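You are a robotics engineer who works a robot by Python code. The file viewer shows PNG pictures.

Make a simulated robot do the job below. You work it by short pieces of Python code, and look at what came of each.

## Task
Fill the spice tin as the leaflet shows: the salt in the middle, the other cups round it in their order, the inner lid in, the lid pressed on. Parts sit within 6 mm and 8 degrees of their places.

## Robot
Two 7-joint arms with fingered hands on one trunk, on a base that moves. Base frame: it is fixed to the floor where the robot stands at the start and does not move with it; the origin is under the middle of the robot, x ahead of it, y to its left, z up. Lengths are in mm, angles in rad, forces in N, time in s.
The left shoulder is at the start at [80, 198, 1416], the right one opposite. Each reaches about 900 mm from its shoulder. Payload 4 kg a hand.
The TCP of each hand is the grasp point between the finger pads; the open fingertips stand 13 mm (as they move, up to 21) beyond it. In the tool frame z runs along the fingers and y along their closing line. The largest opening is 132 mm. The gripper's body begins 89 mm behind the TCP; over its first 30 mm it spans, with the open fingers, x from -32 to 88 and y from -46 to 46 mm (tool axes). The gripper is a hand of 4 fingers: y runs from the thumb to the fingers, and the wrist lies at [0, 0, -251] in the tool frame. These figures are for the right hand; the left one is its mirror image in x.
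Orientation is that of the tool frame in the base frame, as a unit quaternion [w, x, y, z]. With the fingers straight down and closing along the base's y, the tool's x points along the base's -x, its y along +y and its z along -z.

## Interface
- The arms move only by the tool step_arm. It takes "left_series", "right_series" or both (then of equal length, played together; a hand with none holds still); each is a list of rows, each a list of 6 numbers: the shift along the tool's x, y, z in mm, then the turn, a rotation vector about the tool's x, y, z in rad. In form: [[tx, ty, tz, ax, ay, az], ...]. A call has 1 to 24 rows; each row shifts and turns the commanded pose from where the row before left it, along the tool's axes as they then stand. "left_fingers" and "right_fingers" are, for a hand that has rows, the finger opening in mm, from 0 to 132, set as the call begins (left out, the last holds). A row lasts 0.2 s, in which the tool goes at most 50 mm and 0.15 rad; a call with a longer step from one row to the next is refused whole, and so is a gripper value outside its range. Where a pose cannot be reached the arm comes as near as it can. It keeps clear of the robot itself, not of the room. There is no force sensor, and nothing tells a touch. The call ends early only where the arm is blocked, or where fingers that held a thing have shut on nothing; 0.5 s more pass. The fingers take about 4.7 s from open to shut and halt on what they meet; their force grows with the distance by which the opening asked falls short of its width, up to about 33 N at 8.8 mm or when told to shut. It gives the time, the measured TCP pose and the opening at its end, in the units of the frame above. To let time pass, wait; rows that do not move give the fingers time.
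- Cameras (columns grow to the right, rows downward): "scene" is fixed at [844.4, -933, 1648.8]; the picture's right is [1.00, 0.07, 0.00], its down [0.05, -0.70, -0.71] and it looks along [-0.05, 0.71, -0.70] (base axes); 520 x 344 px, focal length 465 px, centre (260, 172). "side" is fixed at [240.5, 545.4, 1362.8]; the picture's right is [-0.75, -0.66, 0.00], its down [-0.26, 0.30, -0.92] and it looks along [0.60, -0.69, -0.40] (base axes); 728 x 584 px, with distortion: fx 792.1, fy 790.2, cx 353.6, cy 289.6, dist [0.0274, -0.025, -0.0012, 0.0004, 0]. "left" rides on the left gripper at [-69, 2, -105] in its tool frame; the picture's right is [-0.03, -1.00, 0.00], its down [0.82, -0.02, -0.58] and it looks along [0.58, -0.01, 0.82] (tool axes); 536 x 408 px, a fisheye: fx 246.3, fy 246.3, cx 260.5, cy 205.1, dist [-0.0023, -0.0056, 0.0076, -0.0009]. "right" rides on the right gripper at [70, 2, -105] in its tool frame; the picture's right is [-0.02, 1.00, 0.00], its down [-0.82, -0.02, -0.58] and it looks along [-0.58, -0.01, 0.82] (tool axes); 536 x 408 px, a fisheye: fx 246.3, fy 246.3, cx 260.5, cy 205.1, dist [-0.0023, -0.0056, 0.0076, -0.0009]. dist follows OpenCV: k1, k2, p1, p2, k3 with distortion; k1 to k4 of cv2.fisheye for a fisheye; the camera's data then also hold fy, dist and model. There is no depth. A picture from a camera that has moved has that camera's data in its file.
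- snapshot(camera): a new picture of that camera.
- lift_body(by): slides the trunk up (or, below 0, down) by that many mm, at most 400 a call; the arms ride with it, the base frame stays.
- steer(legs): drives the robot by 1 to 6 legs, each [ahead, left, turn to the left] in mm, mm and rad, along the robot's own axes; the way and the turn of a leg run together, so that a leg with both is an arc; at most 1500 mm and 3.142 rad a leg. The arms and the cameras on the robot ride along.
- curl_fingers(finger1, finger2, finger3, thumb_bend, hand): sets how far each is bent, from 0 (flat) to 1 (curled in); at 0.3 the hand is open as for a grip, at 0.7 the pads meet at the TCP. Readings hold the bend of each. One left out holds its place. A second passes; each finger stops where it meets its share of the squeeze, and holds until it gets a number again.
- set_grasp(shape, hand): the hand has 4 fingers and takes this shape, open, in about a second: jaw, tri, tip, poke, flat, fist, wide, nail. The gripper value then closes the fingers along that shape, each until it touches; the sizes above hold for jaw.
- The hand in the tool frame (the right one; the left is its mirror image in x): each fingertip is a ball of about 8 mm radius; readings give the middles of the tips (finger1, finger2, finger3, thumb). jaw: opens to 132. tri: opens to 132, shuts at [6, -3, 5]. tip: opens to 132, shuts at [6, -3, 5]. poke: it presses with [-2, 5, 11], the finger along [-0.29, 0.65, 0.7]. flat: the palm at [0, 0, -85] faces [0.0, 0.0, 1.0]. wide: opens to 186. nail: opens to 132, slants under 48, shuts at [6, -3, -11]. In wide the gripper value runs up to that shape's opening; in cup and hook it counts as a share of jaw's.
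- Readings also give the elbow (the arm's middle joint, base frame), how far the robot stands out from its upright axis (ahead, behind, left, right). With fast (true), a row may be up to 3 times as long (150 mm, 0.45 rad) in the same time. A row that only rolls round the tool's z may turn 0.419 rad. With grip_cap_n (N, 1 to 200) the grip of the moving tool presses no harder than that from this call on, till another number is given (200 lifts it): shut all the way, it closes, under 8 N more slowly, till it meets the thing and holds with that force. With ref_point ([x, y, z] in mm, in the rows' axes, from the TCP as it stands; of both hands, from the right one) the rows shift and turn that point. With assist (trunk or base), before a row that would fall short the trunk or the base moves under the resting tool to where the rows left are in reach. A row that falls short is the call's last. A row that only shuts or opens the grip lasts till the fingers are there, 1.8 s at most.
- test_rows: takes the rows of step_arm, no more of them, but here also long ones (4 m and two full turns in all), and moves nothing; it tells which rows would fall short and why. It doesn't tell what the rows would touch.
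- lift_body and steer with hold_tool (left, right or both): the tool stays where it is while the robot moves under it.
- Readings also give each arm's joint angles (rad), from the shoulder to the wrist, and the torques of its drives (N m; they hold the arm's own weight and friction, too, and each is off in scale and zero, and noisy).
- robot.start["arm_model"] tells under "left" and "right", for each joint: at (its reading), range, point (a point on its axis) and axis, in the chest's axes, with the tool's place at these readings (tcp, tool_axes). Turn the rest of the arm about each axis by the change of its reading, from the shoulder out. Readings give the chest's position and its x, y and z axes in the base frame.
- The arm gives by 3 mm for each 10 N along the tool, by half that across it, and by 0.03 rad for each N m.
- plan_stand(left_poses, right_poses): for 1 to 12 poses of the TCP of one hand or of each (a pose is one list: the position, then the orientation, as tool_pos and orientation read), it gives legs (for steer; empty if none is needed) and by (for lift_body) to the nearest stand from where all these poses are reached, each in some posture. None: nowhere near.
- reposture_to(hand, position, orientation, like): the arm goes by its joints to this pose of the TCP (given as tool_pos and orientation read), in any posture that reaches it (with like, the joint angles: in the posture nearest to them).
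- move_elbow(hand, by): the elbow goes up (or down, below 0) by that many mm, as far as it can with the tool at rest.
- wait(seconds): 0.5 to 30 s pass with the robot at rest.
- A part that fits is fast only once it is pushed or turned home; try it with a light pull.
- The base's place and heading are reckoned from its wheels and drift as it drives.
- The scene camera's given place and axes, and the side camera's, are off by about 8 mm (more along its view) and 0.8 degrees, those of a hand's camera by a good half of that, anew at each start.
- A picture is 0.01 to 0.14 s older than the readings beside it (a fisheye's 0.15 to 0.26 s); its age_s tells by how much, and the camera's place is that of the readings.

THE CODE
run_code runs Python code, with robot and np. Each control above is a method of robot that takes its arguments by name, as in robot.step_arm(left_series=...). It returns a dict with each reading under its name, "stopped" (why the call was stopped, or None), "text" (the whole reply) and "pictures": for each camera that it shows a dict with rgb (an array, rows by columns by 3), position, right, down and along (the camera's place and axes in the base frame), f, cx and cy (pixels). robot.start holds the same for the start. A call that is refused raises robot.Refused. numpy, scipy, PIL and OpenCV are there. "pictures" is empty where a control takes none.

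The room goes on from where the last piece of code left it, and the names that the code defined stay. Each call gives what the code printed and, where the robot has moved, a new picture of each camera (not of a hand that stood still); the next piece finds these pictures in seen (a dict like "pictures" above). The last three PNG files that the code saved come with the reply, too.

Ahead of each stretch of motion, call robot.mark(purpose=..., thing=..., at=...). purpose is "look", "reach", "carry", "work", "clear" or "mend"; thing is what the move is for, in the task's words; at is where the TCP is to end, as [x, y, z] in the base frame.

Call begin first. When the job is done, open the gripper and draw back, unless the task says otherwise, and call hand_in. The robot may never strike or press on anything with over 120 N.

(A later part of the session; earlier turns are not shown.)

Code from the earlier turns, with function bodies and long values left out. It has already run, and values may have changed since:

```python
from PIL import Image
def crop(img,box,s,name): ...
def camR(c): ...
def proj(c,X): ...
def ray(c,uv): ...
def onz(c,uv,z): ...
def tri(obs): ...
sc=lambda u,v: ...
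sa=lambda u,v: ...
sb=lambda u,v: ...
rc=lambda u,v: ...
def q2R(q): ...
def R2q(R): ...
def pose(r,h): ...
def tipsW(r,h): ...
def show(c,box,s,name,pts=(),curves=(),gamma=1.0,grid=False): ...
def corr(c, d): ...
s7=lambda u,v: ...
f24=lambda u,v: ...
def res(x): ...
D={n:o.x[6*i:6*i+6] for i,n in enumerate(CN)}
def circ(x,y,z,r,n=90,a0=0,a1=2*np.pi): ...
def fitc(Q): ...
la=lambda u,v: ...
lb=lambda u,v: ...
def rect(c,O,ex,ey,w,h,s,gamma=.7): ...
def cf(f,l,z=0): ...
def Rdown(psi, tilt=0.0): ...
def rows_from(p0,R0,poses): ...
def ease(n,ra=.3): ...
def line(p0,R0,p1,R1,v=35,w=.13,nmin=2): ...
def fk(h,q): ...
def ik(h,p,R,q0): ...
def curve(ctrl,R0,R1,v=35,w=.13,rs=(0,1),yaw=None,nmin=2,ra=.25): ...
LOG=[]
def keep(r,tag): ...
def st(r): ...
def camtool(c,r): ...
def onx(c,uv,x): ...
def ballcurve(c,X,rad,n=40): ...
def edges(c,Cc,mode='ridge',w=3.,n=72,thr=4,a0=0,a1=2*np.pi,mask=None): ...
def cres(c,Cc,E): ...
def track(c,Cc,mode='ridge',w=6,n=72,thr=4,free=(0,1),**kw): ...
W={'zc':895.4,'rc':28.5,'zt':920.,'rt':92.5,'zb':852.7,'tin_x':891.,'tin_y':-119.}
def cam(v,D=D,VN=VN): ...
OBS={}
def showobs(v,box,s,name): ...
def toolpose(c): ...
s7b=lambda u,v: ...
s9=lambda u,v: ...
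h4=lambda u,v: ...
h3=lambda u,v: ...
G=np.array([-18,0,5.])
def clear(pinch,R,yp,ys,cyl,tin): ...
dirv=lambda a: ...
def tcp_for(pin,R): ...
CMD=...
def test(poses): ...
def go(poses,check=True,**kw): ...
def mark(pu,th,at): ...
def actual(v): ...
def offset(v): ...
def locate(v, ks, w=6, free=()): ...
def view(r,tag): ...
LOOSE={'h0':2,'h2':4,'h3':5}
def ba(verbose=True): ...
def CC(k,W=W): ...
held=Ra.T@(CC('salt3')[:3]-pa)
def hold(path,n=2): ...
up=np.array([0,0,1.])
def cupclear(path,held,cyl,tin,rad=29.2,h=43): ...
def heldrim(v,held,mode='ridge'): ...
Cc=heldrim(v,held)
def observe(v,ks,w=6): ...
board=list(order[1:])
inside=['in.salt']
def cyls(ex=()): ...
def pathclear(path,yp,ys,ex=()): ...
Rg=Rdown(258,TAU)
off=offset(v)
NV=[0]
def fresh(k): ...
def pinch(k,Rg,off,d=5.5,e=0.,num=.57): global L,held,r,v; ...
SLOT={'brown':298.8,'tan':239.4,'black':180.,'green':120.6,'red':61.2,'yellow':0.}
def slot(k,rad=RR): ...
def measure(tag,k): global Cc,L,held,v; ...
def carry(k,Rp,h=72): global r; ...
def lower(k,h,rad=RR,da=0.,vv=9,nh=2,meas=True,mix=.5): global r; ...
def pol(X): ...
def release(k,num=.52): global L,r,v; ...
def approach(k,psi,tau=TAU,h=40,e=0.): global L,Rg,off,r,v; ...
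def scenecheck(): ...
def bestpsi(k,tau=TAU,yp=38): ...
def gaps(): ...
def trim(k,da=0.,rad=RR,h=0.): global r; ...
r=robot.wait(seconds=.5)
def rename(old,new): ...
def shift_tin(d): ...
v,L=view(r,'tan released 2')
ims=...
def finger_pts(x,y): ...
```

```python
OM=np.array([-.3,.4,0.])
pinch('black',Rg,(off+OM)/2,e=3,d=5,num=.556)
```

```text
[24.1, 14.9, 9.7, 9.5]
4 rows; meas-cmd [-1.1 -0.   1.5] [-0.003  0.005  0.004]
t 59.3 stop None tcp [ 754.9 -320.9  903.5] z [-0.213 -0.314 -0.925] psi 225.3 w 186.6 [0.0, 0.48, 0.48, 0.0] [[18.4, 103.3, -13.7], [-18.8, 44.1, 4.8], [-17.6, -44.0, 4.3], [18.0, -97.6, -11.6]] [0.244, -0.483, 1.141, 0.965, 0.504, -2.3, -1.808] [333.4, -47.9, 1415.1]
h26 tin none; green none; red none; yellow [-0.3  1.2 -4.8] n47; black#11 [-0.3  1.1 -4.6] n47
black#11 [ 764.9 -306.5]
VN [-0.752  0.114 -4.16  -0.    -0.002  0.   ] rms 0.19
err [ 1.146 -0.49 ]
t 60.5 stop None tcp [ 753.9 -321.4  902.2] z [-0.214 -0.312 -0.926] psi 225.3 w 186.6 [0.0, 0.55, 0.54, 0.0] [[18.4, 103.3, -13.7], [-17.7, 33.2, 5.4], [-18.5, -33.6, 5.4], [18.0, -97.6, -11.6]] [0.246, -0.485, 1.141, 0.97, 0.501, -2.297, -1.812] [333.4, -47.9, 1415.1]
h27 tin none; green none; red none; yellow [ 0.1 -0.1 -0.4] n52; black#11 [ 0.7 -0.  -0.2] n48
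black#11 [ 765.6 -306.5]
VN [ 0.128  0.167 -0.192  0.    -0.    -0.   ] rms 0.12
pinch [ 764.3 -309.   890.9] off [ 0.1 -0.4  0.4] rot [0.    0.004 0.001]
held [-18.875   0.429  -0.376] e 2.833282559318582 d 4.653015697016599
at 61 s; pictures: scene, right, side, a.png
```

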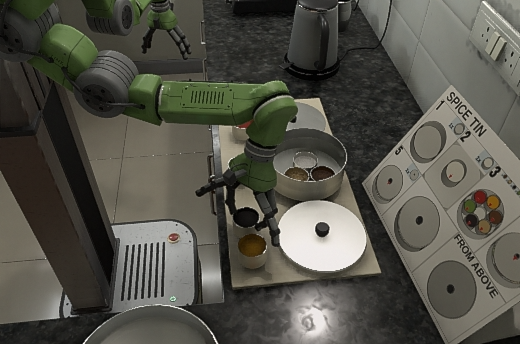

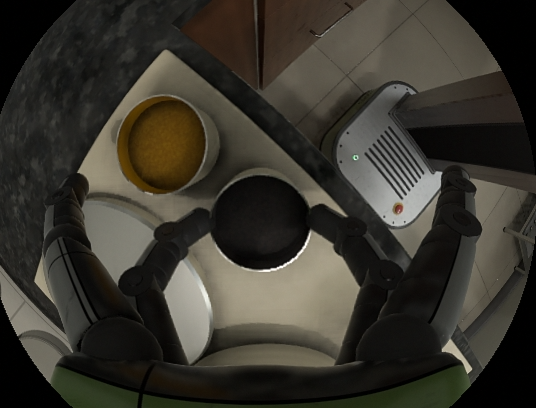

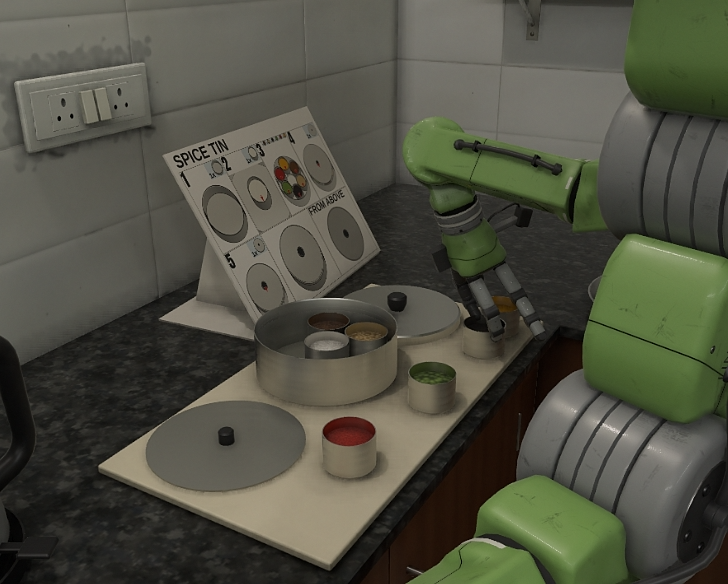

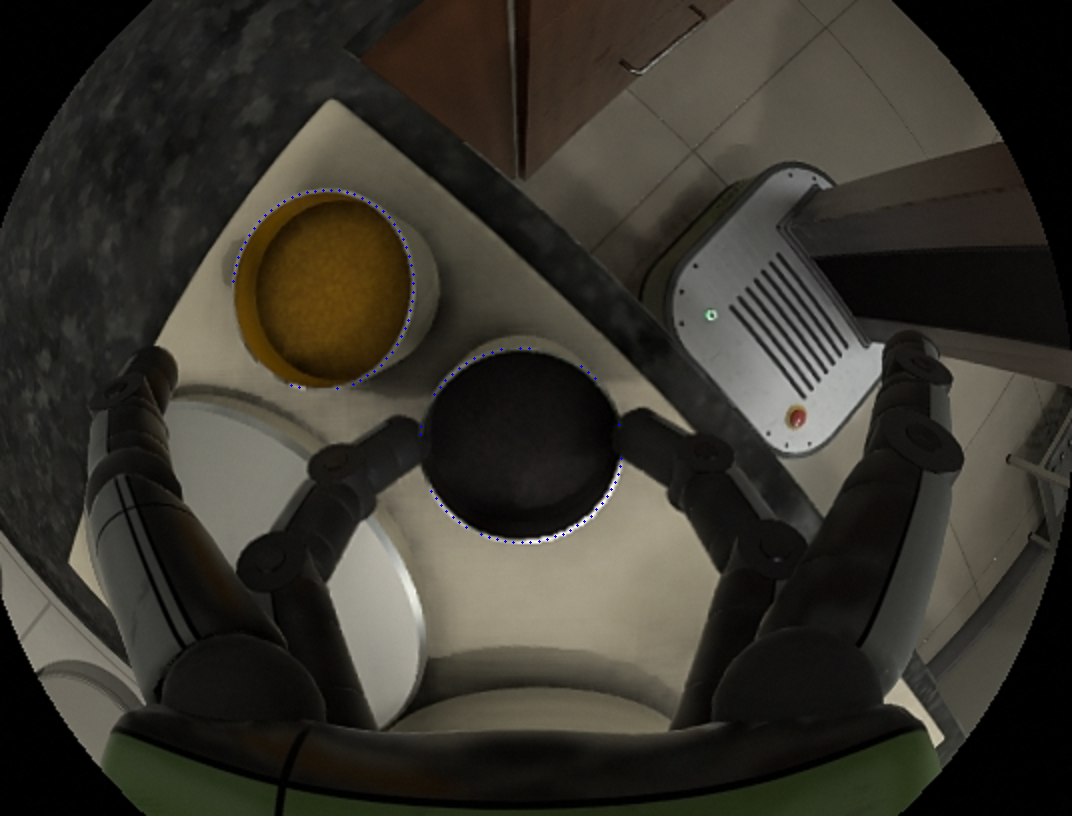

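```python
carry('black',Rdown(bestpsi('black',22,37.5)+1,22))
```

```text
psi 167.6 {'pinch-cup': 2.5, 'pinch-tin': 2.2, 'spare-cup': 53.4, 'spare-tin': 18.5}
[15.6, 15.8, 17.3, 35.6, 59.1, 63.9, 48.6, 37.5, 34.3, 34.3, 33.6, 28.6, 14.0, 8.4] [12.6, 19.3, 39.1, 63.9, 86.2, 98.5, 84.0, 72.9, 66.2, 64.8, 64.3, 59.6, 46.1, 40.5]
16 rows; meas-cmd [-0.8 -1.5 -1.2] [ 0.002  0.003 -0.001]
t 63.8 stop None tcp [ 811.8 -133.   976.1] z [-0.377  0.005 -0.926] psi 168.6 w 186.6 [0.0, 0.55, 0.54, 0.0] [[18.4, 103.3, -13.7], [-17.7, 33.2, 5.4], [-18.4, -34.1, 5.9], [18.0, -97.6, -11.6]] [0.0, -0.07, 1.389, 0.269, 1.126, -2.573, -0.307] [333.8, -47.3, 1415.3]
h28 tin [-0.9  0.8 -0.6] n102
VN [-0.494  0.834 -0.261 -0.001 -0.001  0.   ] rms 0.24
pinch [ 827.6 -132.9  964.4] off [ 0.3 -1.3 -1.5] rot [ 0.001 -0.001  0.001]
held rim [ 830.5 -132.9  968.8] pred [ 830.5 -132.5  969. ] 36 in tool [-19.   -0.   -0.1]
held r 59.3 a 180.3 to go [ -1.6   1.5 -70.2]
in.salt r 0.8 a 150.7 [-0.2 -0.1] 38
in.brown r 61.0 a 300.2 [-0.1 -0.4] 69
in.tan r 59.3 a 238.4 [ 0.3 -0.3] 20
at 64 s; pictures: scene, right, side, a.png
```

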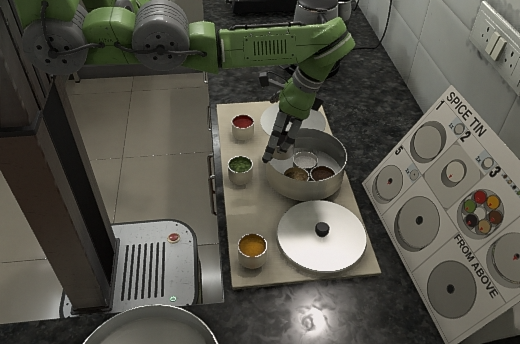

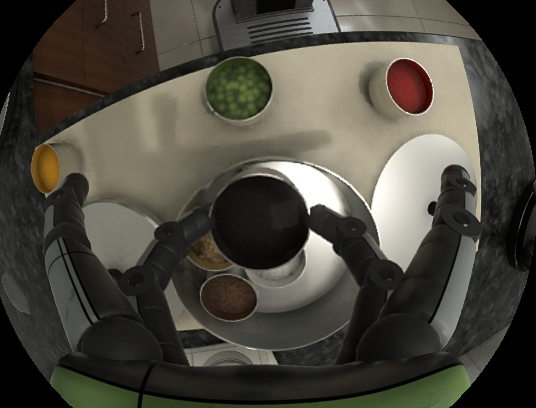

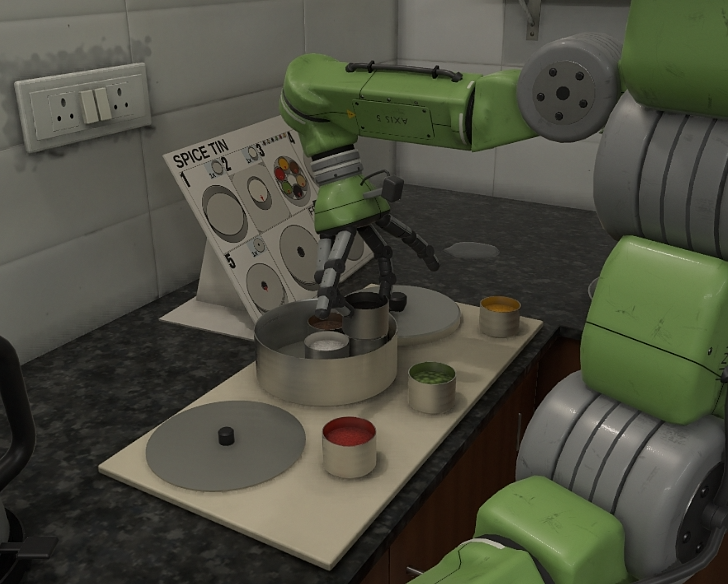

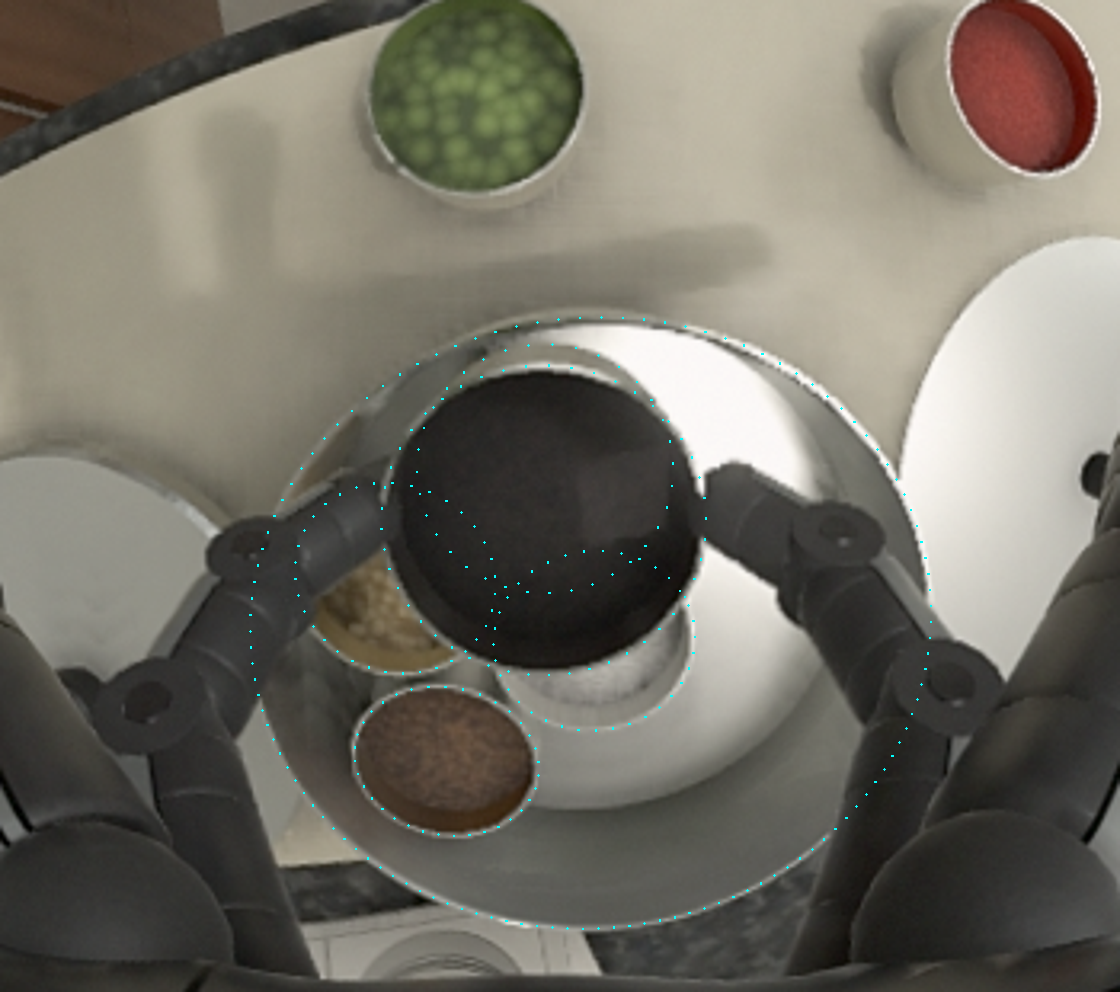

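```python
lower('black',48,da=-2.,rad=61.)
assert gaps()>.7
lower('black',0,vv=10,rad=61.); gaps()
```

```text
6 rows; meas-cmd [-1.5 -1.  -0.8] [ 0.002 -0.002 -0.001]
t 65.1 stop None tcp [ 809.  -129.9  953.5] z [-0.373  0.005 -0.928] psi 168.6 w 186.6 [0.0, 0.55, 0.54, 0.0] [[18.4, 103.3, -13.7], [-17.7, 33.2, 5.4], [-18.4, -34.1, 5.9], [18.0, -97.6, -11.6]] [-0.009, -0.07, 1.307, 0.321, 1.075, -2.505, -0.354] [333.8, -47.2, 1415.3]
h29 tin [-0.2 -0.8 -0.5] n84
VN [ 0.884  0.139 -0.376 -0.001 -0.001 -0.001] rms 0.21
pinch [ 824.6 -129.   941.4] off [-0.8 -0.  -1.6] rot [ 0.002 -0.001  0.002]
held rim [ 827.4 -129.1  946. ] pred [ 827.5 -129.   945.8] 35 in tool [-18.9  -0.1  -0.3]
held r 61.8 a 176.2 to go [  1.5  -2.4 -47.4]
in.salt r 0.7 a 164.8 [-0.2 -0.3] 48
in.brown r 61.4 a 300.2 [ 0.1 -0.7] 72
in.tan r 59.7 a 238.6 [ 0.4 -0.7] 28
gaps {'in.salt': 3.3, 'in.brown': 50.4, 'in.tan': 4.1, 'wall': 0.9}
8 rows; meas-cmd [-0.2 -2.2 -0.9] [ 0.002 -0.002 -0.001]
t 66.8 stop None tcp [ 811.3 -133.7  905.2] z [-0.373  0.005 -0.928] psi 168.6 w 186.6 [0.0, 0.55, 0.54, 0.0] [[18.4, 103.3, -13.7], [-17.7, 33.2, 5.4], [-18.4, -34.1, 5.9], [18.0, -97.6, -11.6]] [0.0, -0.017, 1.108, 0.394, 0.963, -2.361, -0.476] [333.7, -47.1, 1415.3]
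h30 tin [-0.   0.5  0.2] n48
VN [-0.41   0.11   0.176  0.001 -0.001  0.   ] rms 0.23
pinch [ 825.2 -133.   894.5] off [-1.1 -1.4 -0.3] rot [0.002 0.001 0.002]
held rim [ 828.  -133.   898.7] pred [ 828.  -133.1  899.1] 43 in tool [-19.   0.   0.]
held r 61.8 a 179.9 to go [ 0.9  1.6 -0.1]
in.salt r 0.7 a 165.3 [-0.2 -0.3] 60
in.brown r 61.1 a 300.2 [-0.1 -0.4] 52
in.tan r 59.5 a 238.5 [ 0.3 -0.6] 44
gaps {'in.salt': 3.3, 'in.brown': 48.5, 'in.tan': 0.8, 'wall': 0.9}
at 67 s; pictures: scene, right, side, a.png
```

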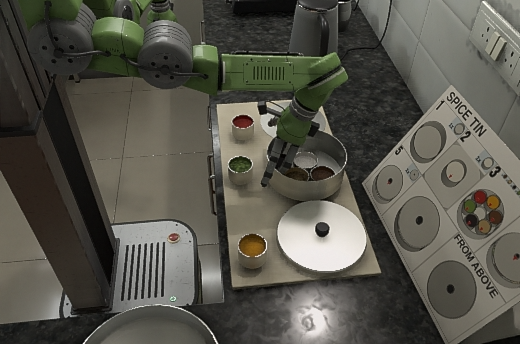

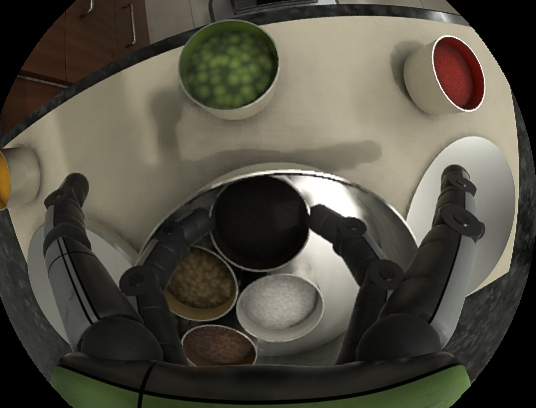

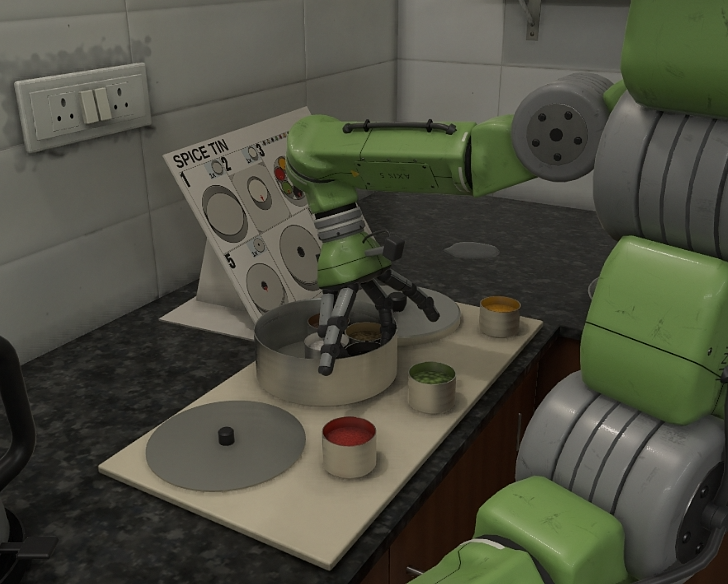

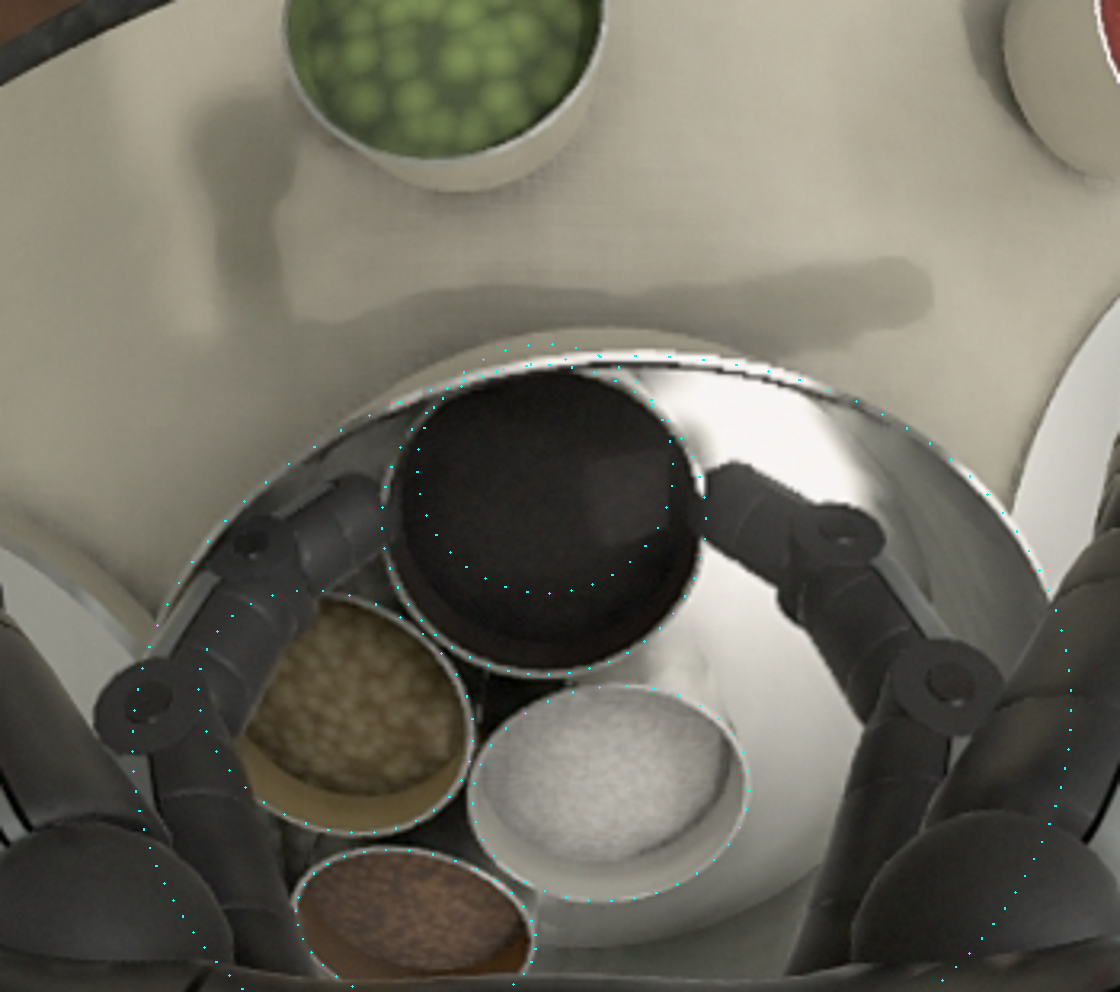

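```python
def release(k,n2=.52,n3=.525):
    global r,v,L
    mark('clear','the %s cup'%k,CMD['p']+50*up)
    r=robot.curl_fingers(finger2=n2,finger3=n3,hand='right'); st(r)
    v,L=view(r,k+' released'); W['in.%s_x'%k],W['in.%s_y'%k]=Cc[:2]; inside.append('in.'+k)
    locate(v,['tin'],free=inside,w=5); offset(v)
    for j in inside: print(j,pol(CC(j)))
    showobs(v,(90,100,440,370),3.2,'a.png'); tincheck()
def tincheck():
    for cn in('scene','side'):
        c2,E=track(corr(L['pics'][cn],D[cn]),CC('tin'),w=4,n=180); print(cn,'tin',(c2-CC('tin'))[:2].round(1),len(E[0]))
release('black')
for a in (120,130,140,150,160): print(a,{k:round(float(v),1) for k,v in clear(CC('green')[:3]-5*up+3*dirv(a),Rdown(a,22),44,102,cyls(['green']),CC('tin')).items()})
```

```text
t 68.0 stop None tcp [ 810.1 -134.   905.2] z [-0.373  0.005 -0.928] psi 168.6 w 186.6 [0.0, 0.52, 0.52, 0.0] [[18.4, 103.3, -13.7], [-18.3, 37.2, 4.9], [-18.7, -38.0, 5.7], [18.0, -97.6, -11.6]] [0.0, -0.019, 1.108, 0.394, 0.963, -2.361, -0.478] [333.6, -47.5, 1415.3]
h31 tin [-3.2 -4.1 -0.9] n49; in.salt none; in.brown [-1.6 -3.7 -1.4] n53; in.tan [-1.2 -5.2 -1.2] n45; in.black [-2.8 -4.6 -1. ] n52
in.brown [ 930.4 -166.4]
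in.tan [ 869.5 -177.7]
in.black [ 828.4 -133.6]
VN [ 3.704  2.873 -0.17  -0.003  0.003 -0.002] rms 0.17
pinch [ 827.7 -129.8  893.8] off [ 1.4  1.9 -1. ] rot [ 0.004 -0.003  0.004]
in.salt r 0.6 a 134.7
in.brown r 61.4 a 301.9
in.tan r 59.5 a 240.2
in.black r 61.5 a 180.5
scene tin [-2.3 -5.3] 128
side tin [-2.9 -3.1] 59
120 {'pinch-cup': 17.1, 'pinch-tin': 3.8, 'spare-cup': 49.3, 'spare-tin': 12.9}
130 {'pinch-cup': 23.6, 'pinch-tin': 8.9, 'spare-cup': 50.2, 'spare-tin': 29.4}
140 {'pinch-cup': 31.3, 'pinch-tin': 15.3, 'spare-cup': 37.3, 'spare-tin': 43.4}
150 {'pinch-cup': 39.5, 'pinch-tin': 22.8, 'spare-cup': 29.7, 'spare-tin': 57.1}
160 {'pinch-cup': 47.9, 'pinch-tin': 30.8, 'spare-cup': 28.6, 'spare-tin': 68.4}
at 68 s; pictures: scene, side, a.png
```

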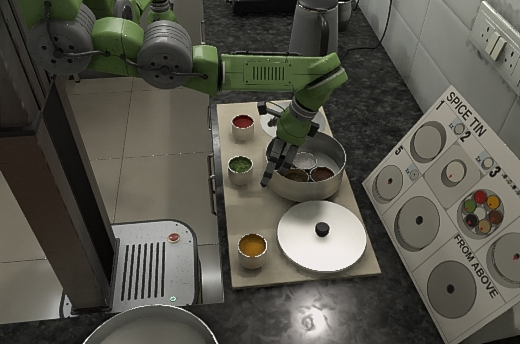

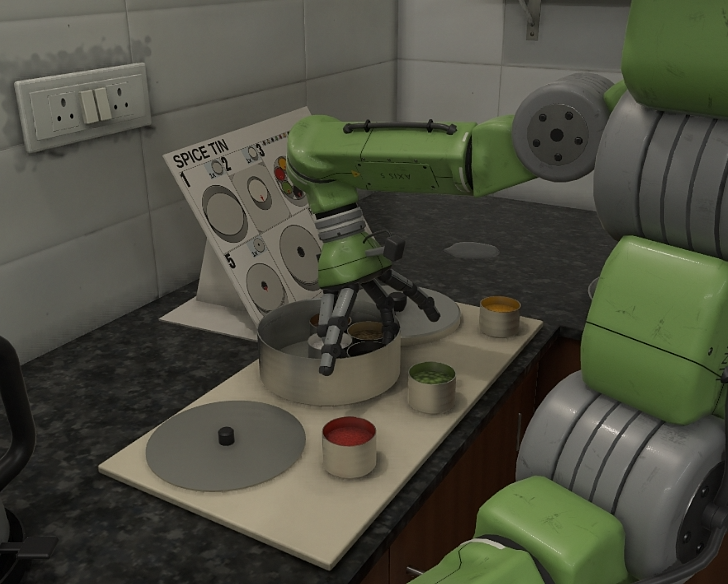

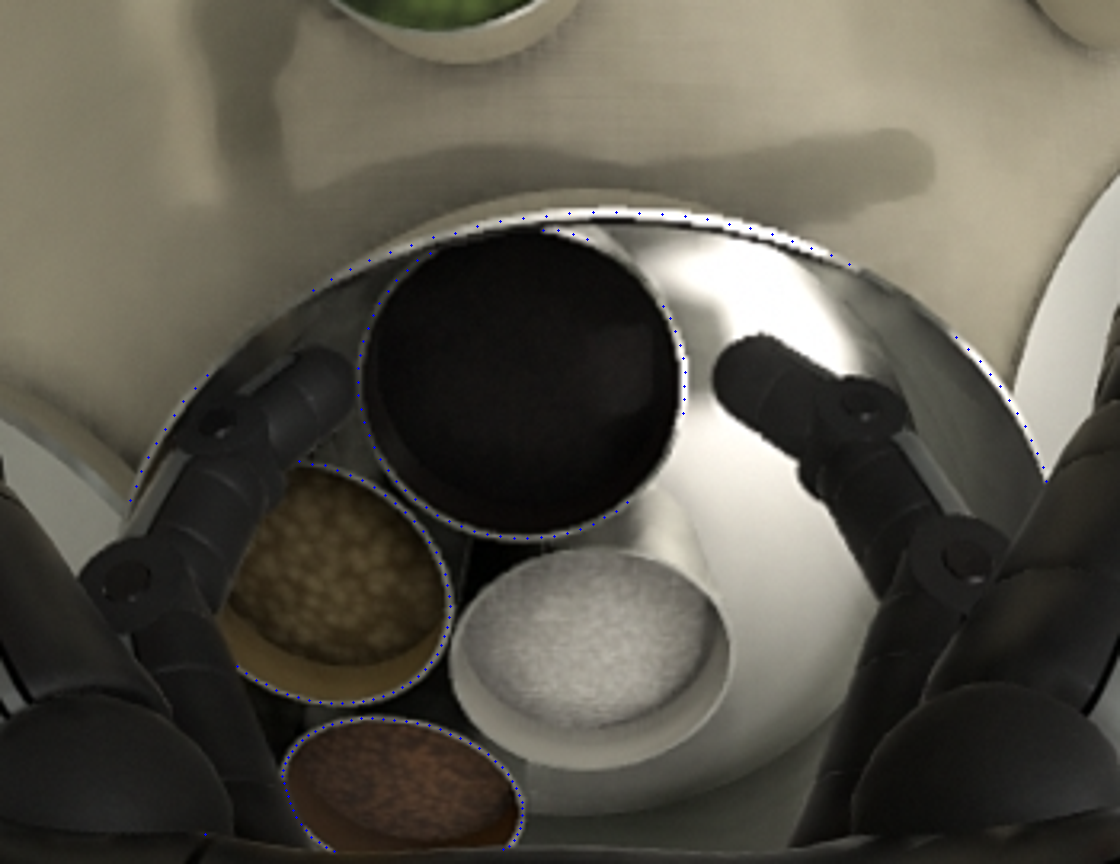

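```python
for kk in list(OBS):
    if kk[0]=='h31': del OBS[kk]
shift_tin([-2.6,-4.0])
approach('green',148,tau=22,e=3); scenecheck(); tincheck()
```

```text
[-4.3, 10.2, 34.7, 40.5, 41.2, 27.6]
6 rows; meas-cmd [-1.8 -4.9 -0.8] [-0.002  0.003 -0.003]
t 69.7 stop None tcp [ 718.  -146.4  940.7] z [-0.352  0.134 -0.926] psi 147.8 w 186.6 [0.0, 0.52, 0.52, 0.0] [[18.4, 103.3, -13.7], [-17.5, 38.0, 5.4], [-17.8, -37.0, 6.2], [18.0, -97.6, -11.6]] [0.072, -0.635, 1.51, 0.733, 1.201, -2.529, -0.024] [334.4, -46.5, 1415.2]
t 70.5 stop None tcp [ 717.5 -146.3  941. ] z [-0.35   0.134 -0.927] psi 147.8 w 186.6 [0.0, 0.48, 0.48, 0.0] [[18.4, 103.3, -13.7], [-17.6, 44.2, 4.9], [-18.2, -44.0, 5.4], [18.0, -97.6, -11.6]] [0.072, -0.635, 1.51, 0.731, 1.203, -2.531, -0.024] [331.5, -47.2, 1414.7]
h32 tin [ 0.9  0.4 -0.4] n42; green [0.  0.2 0.6] n30; red [ 0.2 -0.1  0.8] n70; yellow none
VN [-0.501 -0.155  0.346  0.     0.     0.001] rms 0.24
pinch [ 730.9 -151.4  929.6] off [-2.7 -4.6 -0.5] rot [ 0.001  0.003 -0.005]
scene tin [ 0.3 -0.3] n119; in.salt [-0.  -0.4] n71; in.brown [ 0.1 -0.4] n48; in.tan [ 0.1 -0.8] n37; in.black [1.1 3.4] n54; green [0.7 0.1] n47; red [-1.2  3. ] n7; yellow [-0.1  0.1] n60
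scene tin [ 0.3 -0.3] 177
side tin [-0.7  1. ] 73
at 71 s; pictures: scene, right, side, a.png
```

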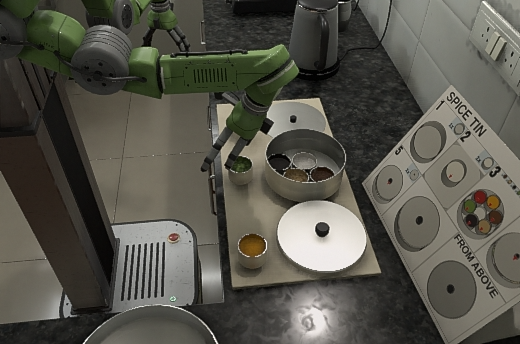

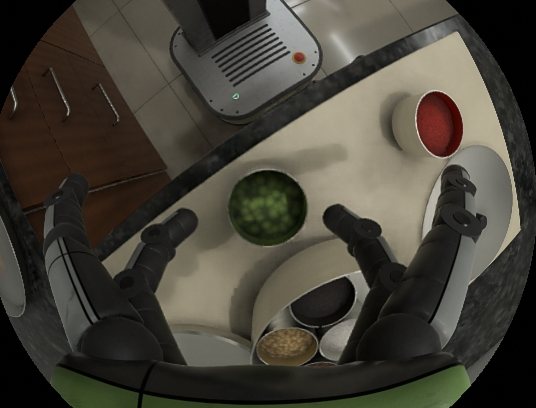

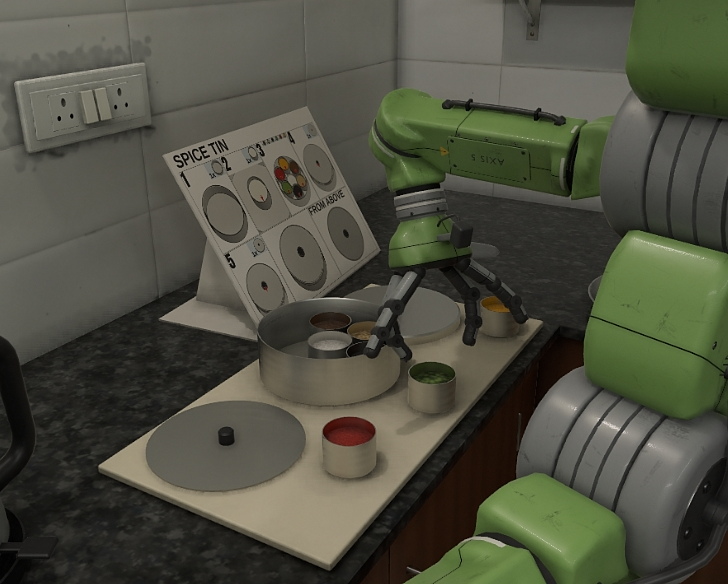

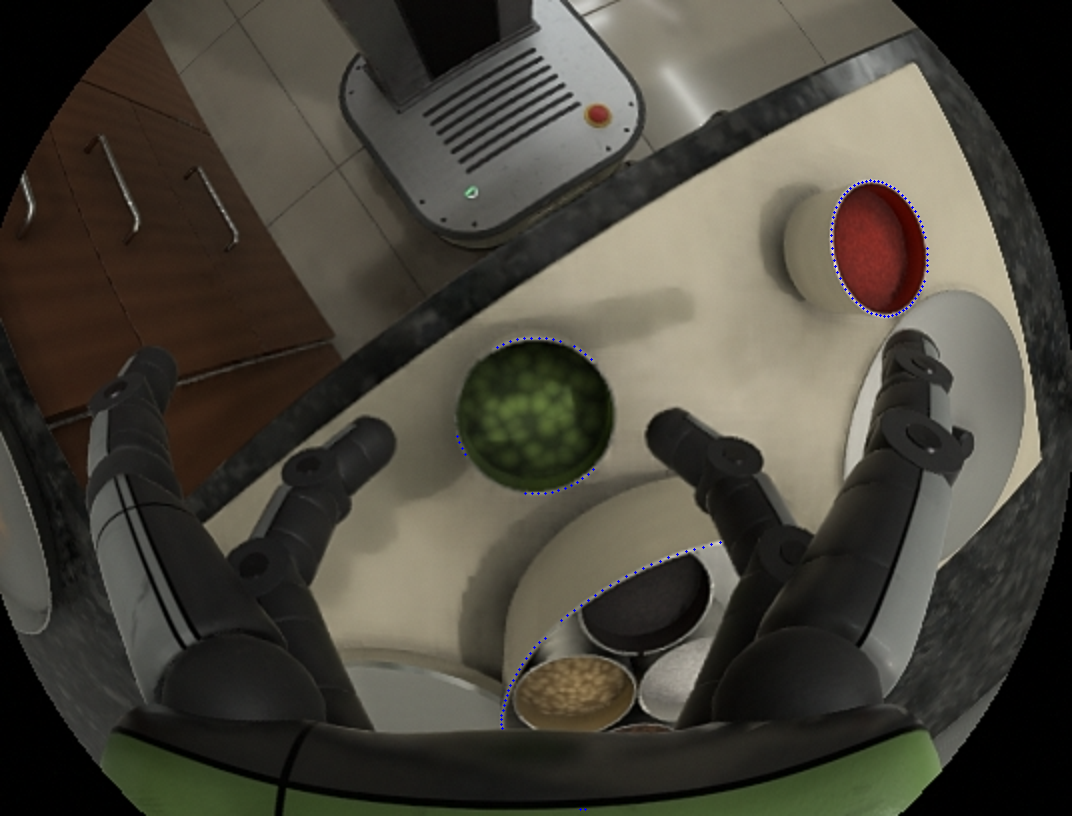

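```python
W['in.black_x']+=1.1; W['in.black_y']+=3.4
pinch('green',Rg,.8*off+.2*OM,e=3,d=5,num=.54)
```

```text
[32.5, 26.1, 21.2, 18.2]
4 rows; meas-cmd [-3.3 -1.4  1.2] [-0.002  0.003 -0.003]
t 71.7 stop None tcp [ 718.4 -138.9  903.5] z [-0.352  0.134 -0.926] psi 147.8 w 186.6 [0.0, 0.48, 0.48, 0.0] [[18.4, 103.3, -13.7], [-17.6, 44.2, 4.9], [-18.2, -44.0, 5.4], [18.0, -97.6, -11.6]] [0.052, -0.552, 1.347, 0.75, 1.11, -2.405, -0.113] [331.5, -47.2, 1414.8]
h33 tin [ 0.6 -1.3 -0.8] n39; red [ 0.4 -1.6 -1. ] n58; yellow [  4.1 -18.3  -8.5] n29 X; green#16 [ 0.1 -1.7 -0.6] n53
green#16 [ 735.7 -147.6]
VN [ 1.123 -0.592 -0.902  0.002  0.001  0.001] rms 0.12
err [-1.324  2.723]
Traceback (most recent call last):
  File "code50", line 3, in <module>
    pinch('green',Rg,.8*off+.2*OM,e=3,d=5,num=.54)
    ~~~~~^^^^^^^^^^^^^^^^^^^^^^^^^^^^^^^^^^^^^^^^^
  File "code32", line 13, in pinch
    assert (v,n) in OBS and np.linalg.norm(err)<2.5
           ^^^^^^^^^^^^^^^^^^^^^^^^^^^^^^^^^^^^^^^^
AssertionError
at 72 s; pictures: scene, right, side
```

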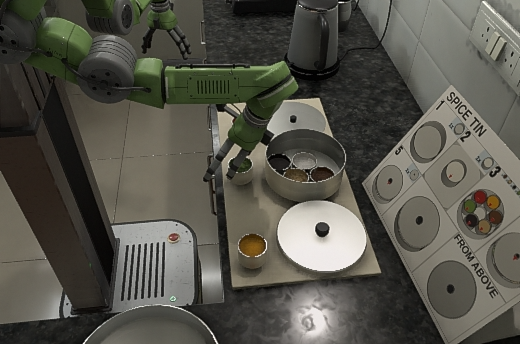

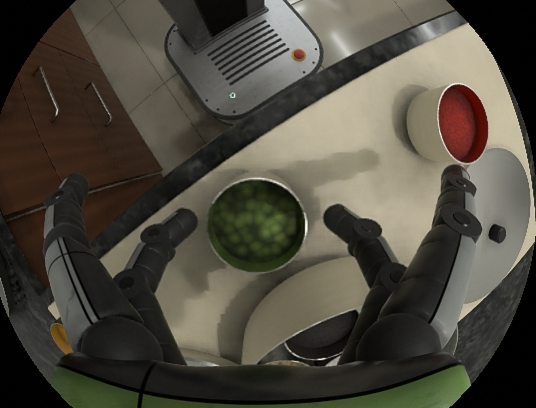

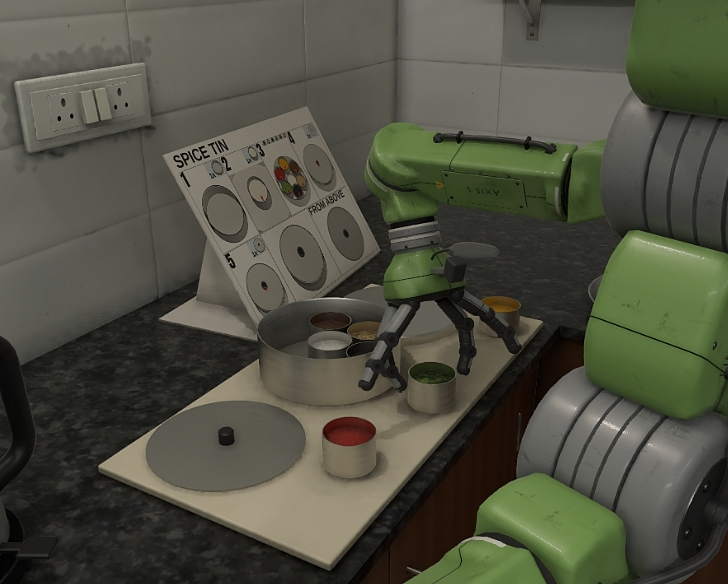

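```python
def pinch2(k,e,d,num):
    global held,v,L,r
    xh=CMD['R'][:,0]*[1,1,0]; xh/=np.linalg.norm(xh); ref=['tin']+[j for j in board if j!=k]
    pa,Ra=actual(v); dl=CC(k)[:3]-d*up+e*xh-(pa+Ra@G); pm,Rm=pose(r,'right'); dl[2]=CC(k)[2]-d-(pm+Rm@G)[2]; print('move',dl)
    for kk in list(OBS):
        if kk[0]==v: del OBS[kk]
    mark('reach','the %s cup'%k,CMD['p']+dl); r=go([(CMD['p']+dl,CMD['R'])])
    r=robot.curl_fingers(finger2=num,finger3=num,hand='right'); st(r); n=fresh(k)
    v,L=view(r,k+' pinched'); locate(v,ref,free=[n]); offset(v)
    pa,Ra=actual(v); held=Ra.T@(CC(n)[:3]-pa); g=pa+Ra@G-CC(n)[:3]; print('held',held,'e',g@xh,'d',-g[2])
    show(cam(v),(110,140,430,320),4,'a.png',gamma=.6)
pinch2('green',4,5,.54)
```

```text
move [ 0.794 -2.212 -1.506]
1 rows; meas-cmd [-2.3 -1.1  2. ] [-0.002  0.003 -0.003]
t 72.4 stop None tcp [ 720.2 -140.8  902.8] z [-0.352  0.134 -0.926] psi 147.8 w 186.6 [0.0, 0.48, 0.48, 0.0] [[18.4, 103.3, -13.7], [-17.6, 44.2, 4.9], [-18.2, -44.0, 5.4], [18.0, -97.6, -11.6]] [0.058, -0.545, 1.342, 0.747, 1.108, -2.405, -0.117] [331.6, -47.2, 1414.7]
t 73.6 stop None tcp [ 720.1 -141.2  902.7] z [-0.35   0.134 -0.927] psi 147.8 w 186.6 [0.0, 0.53, 0.54, 0.0] [[18.4, 103.3, -13.7], [-17.9, 34.7, 6.5], [-17.8, -33.6, 5.1], [18.0, -97.6, -11.6]] [0.058, -0.545, 1.342, 0.749, 1.107, -2.405, -0.12] [331.4, -47.3, 1414.8]
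h34 tin [-0.8  0.8  0.5] n39; red [-1.1 -0.1  1. ] n64; yellow [  1.9 -10.9  -5.3] n31; green#17 [-0.3  1.7  0.6] n58
green#17 [ 736.6 -146. ]
VN [ 0.31   0.789  0.694  0.001 -0.002  0.001] rms 0.2
pinch [ 734.  -146.1  890.9] off [-2.4 -1.1  1.4] rot [-0.     0.003 -0.004]
held [-18.44    1.062  -0.277] e 2.404356669349541 d 4.7188457204936185
at 74 s; pictures: scene, side, a.png
```

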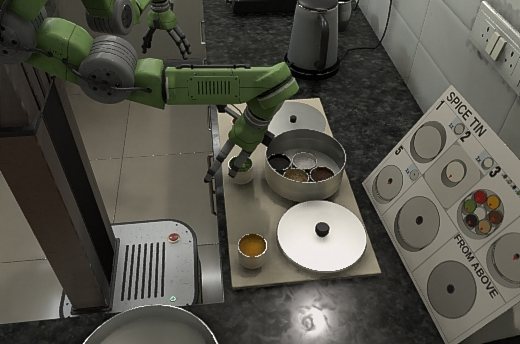

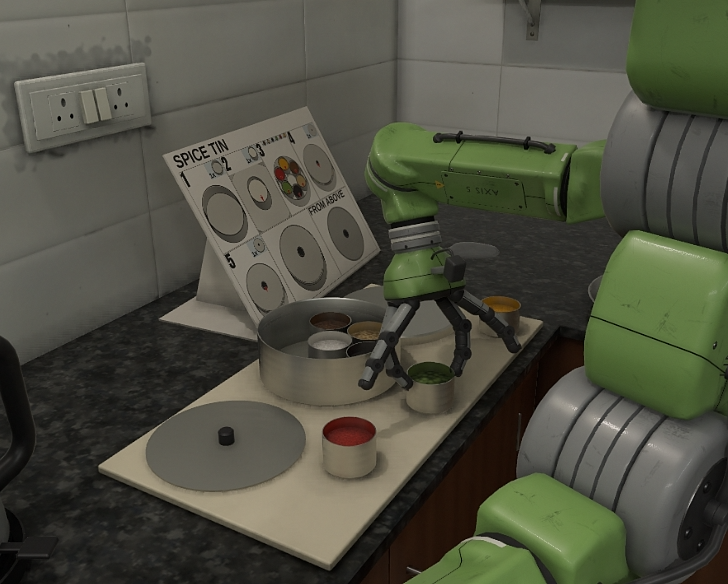

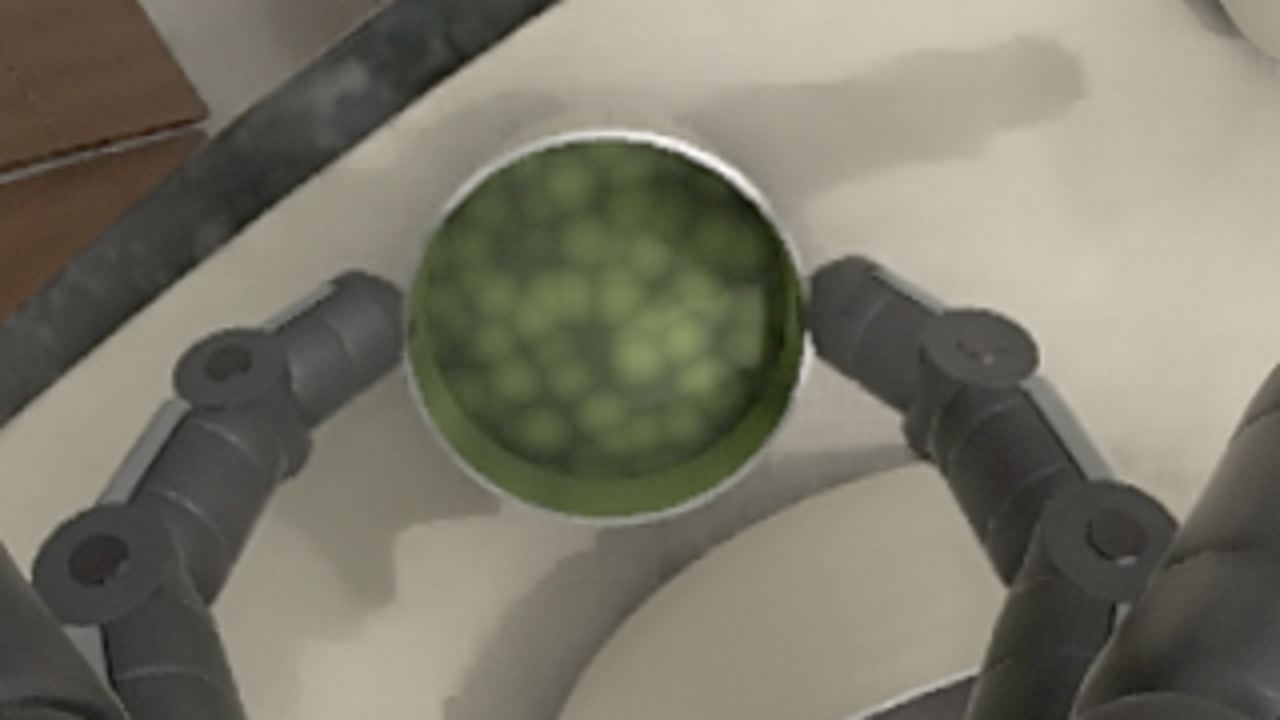

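```python
OBS.pop((v,'yellow'),None)
mark('carry','the green cup',slot('green')); r=go(hold([(CMD['p']+3*up,CMD['R']),(CMD['p']+8*up,CMD['R'])],1))
v,L=view(r,'green lifted'); LOOSE[v]=5; locate(v,['tin','red']); Cc=heldrim(v,held); pa,Ra=actual(v); h2=Ra.T@(Cc[:3]-pa)
show(cam(v),(110,140,430,320),4,'b.png',gamma=.6)
assert np.linalg.norm(h2-held)<2
held=h2; SLOT['green']=118.
carry('green',Rdown(bestpsi('green',22,37.5)+3,22))
```

```text
3 rows; meas-cmd [-2.4 -1.7  1.5] [-0.002  0.001 -0.003]
t 74.5 stop None tcp [ 720.1 -141.4  910.3] z [-0.35   0.134 -0.927] psi 147.8 w 186.6 [0.0, 0.53, 0.54, 0.0] [[18.4, 103.3, -13.7], [-17.9, 34.7, 6.5], [-18.1, -35.5, 4.7], [18.0, -97.6, -11.6]] [0.058, -0.562, 1.375, 0.744, 1.124, -2.428, -0.101] [331.5, -47.2, 1414.7]
h35 tin [ 0.5 -0.6  0.8] n36; red [-0.1 -1.6  1.3] n64
VN [ 1.067 -0.933  0.608  0.001 -0.001  0.003] rms 0.17
held rim [ 735.9 -146.1  901.9] pred [ 736.  -145.9  902.6] 57 in tool [-18.6   0.8   0.4]
psi 107.0 {'pinch-cup': 2.2, 'pinch-tin': 2.3, 'spare-cup': 53.4, 'spare-tin': 18.7}
[26.5, 26.2, 25.3, 28.5, 34.1, 37.0, 37.0, 35.8, 31.9, 15.4, 8.4] [23.3, 32.5, 44.2, 59.5, 66.9, 68.1, 70.1, 66.9, 63.8, 48.5, 41.5]
13 rows; meas-cmd [ 0.5 -1.6  0.9] [ 0.    -0.     0.001]
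t 77.3 stop None tcp [839.8 -66.6 978.9] z [-0.193  0.321 -0.927] psi 110.1 w 186.6 [0.0, 0.53, 0.54, 0.0] [[18.4, 103.3, -13.7], [-17.9, 34.7, 6.5], [-18.1, -35.5, 4.7], [18.0, -97.6, -11.6]] [0.023, -0.171, 1.271, 0.618, 1.234, -2.33, 0.572] [332.8, -47.2, 1412.9]
h36 tin [ 0.6 -0.8 -1.5] n114
VN [-0.352 -1.18  -1.387 -0.002  0.001  0.   ] rms 0.19
pinch [846.7 -79.6 967.5] off [-0.2 -1.8  0.9] rot [-0.001 -0.003  0.002]
held rim [848.7 -81.1 971.5] pred [848.6 -81.1 971.4] 57 in tool [-18.6   0.9   0.4]
held r 58.0 a 119.2 to go [ -0.7   2.8 -73. ]
in.salt r 1.0 a 145.4 [-0.3  0. ] 28
in.brown r 61.2 a 301.6 [-0.3 -0.1] 60
in.tan r 59.3 a 240.2 [0.  0.1] 70
in.black r 61.3 a 177.9 [-1.5 -0.7] 31
at 77 s; pictures: scene, right, side, b.png, a.png
```

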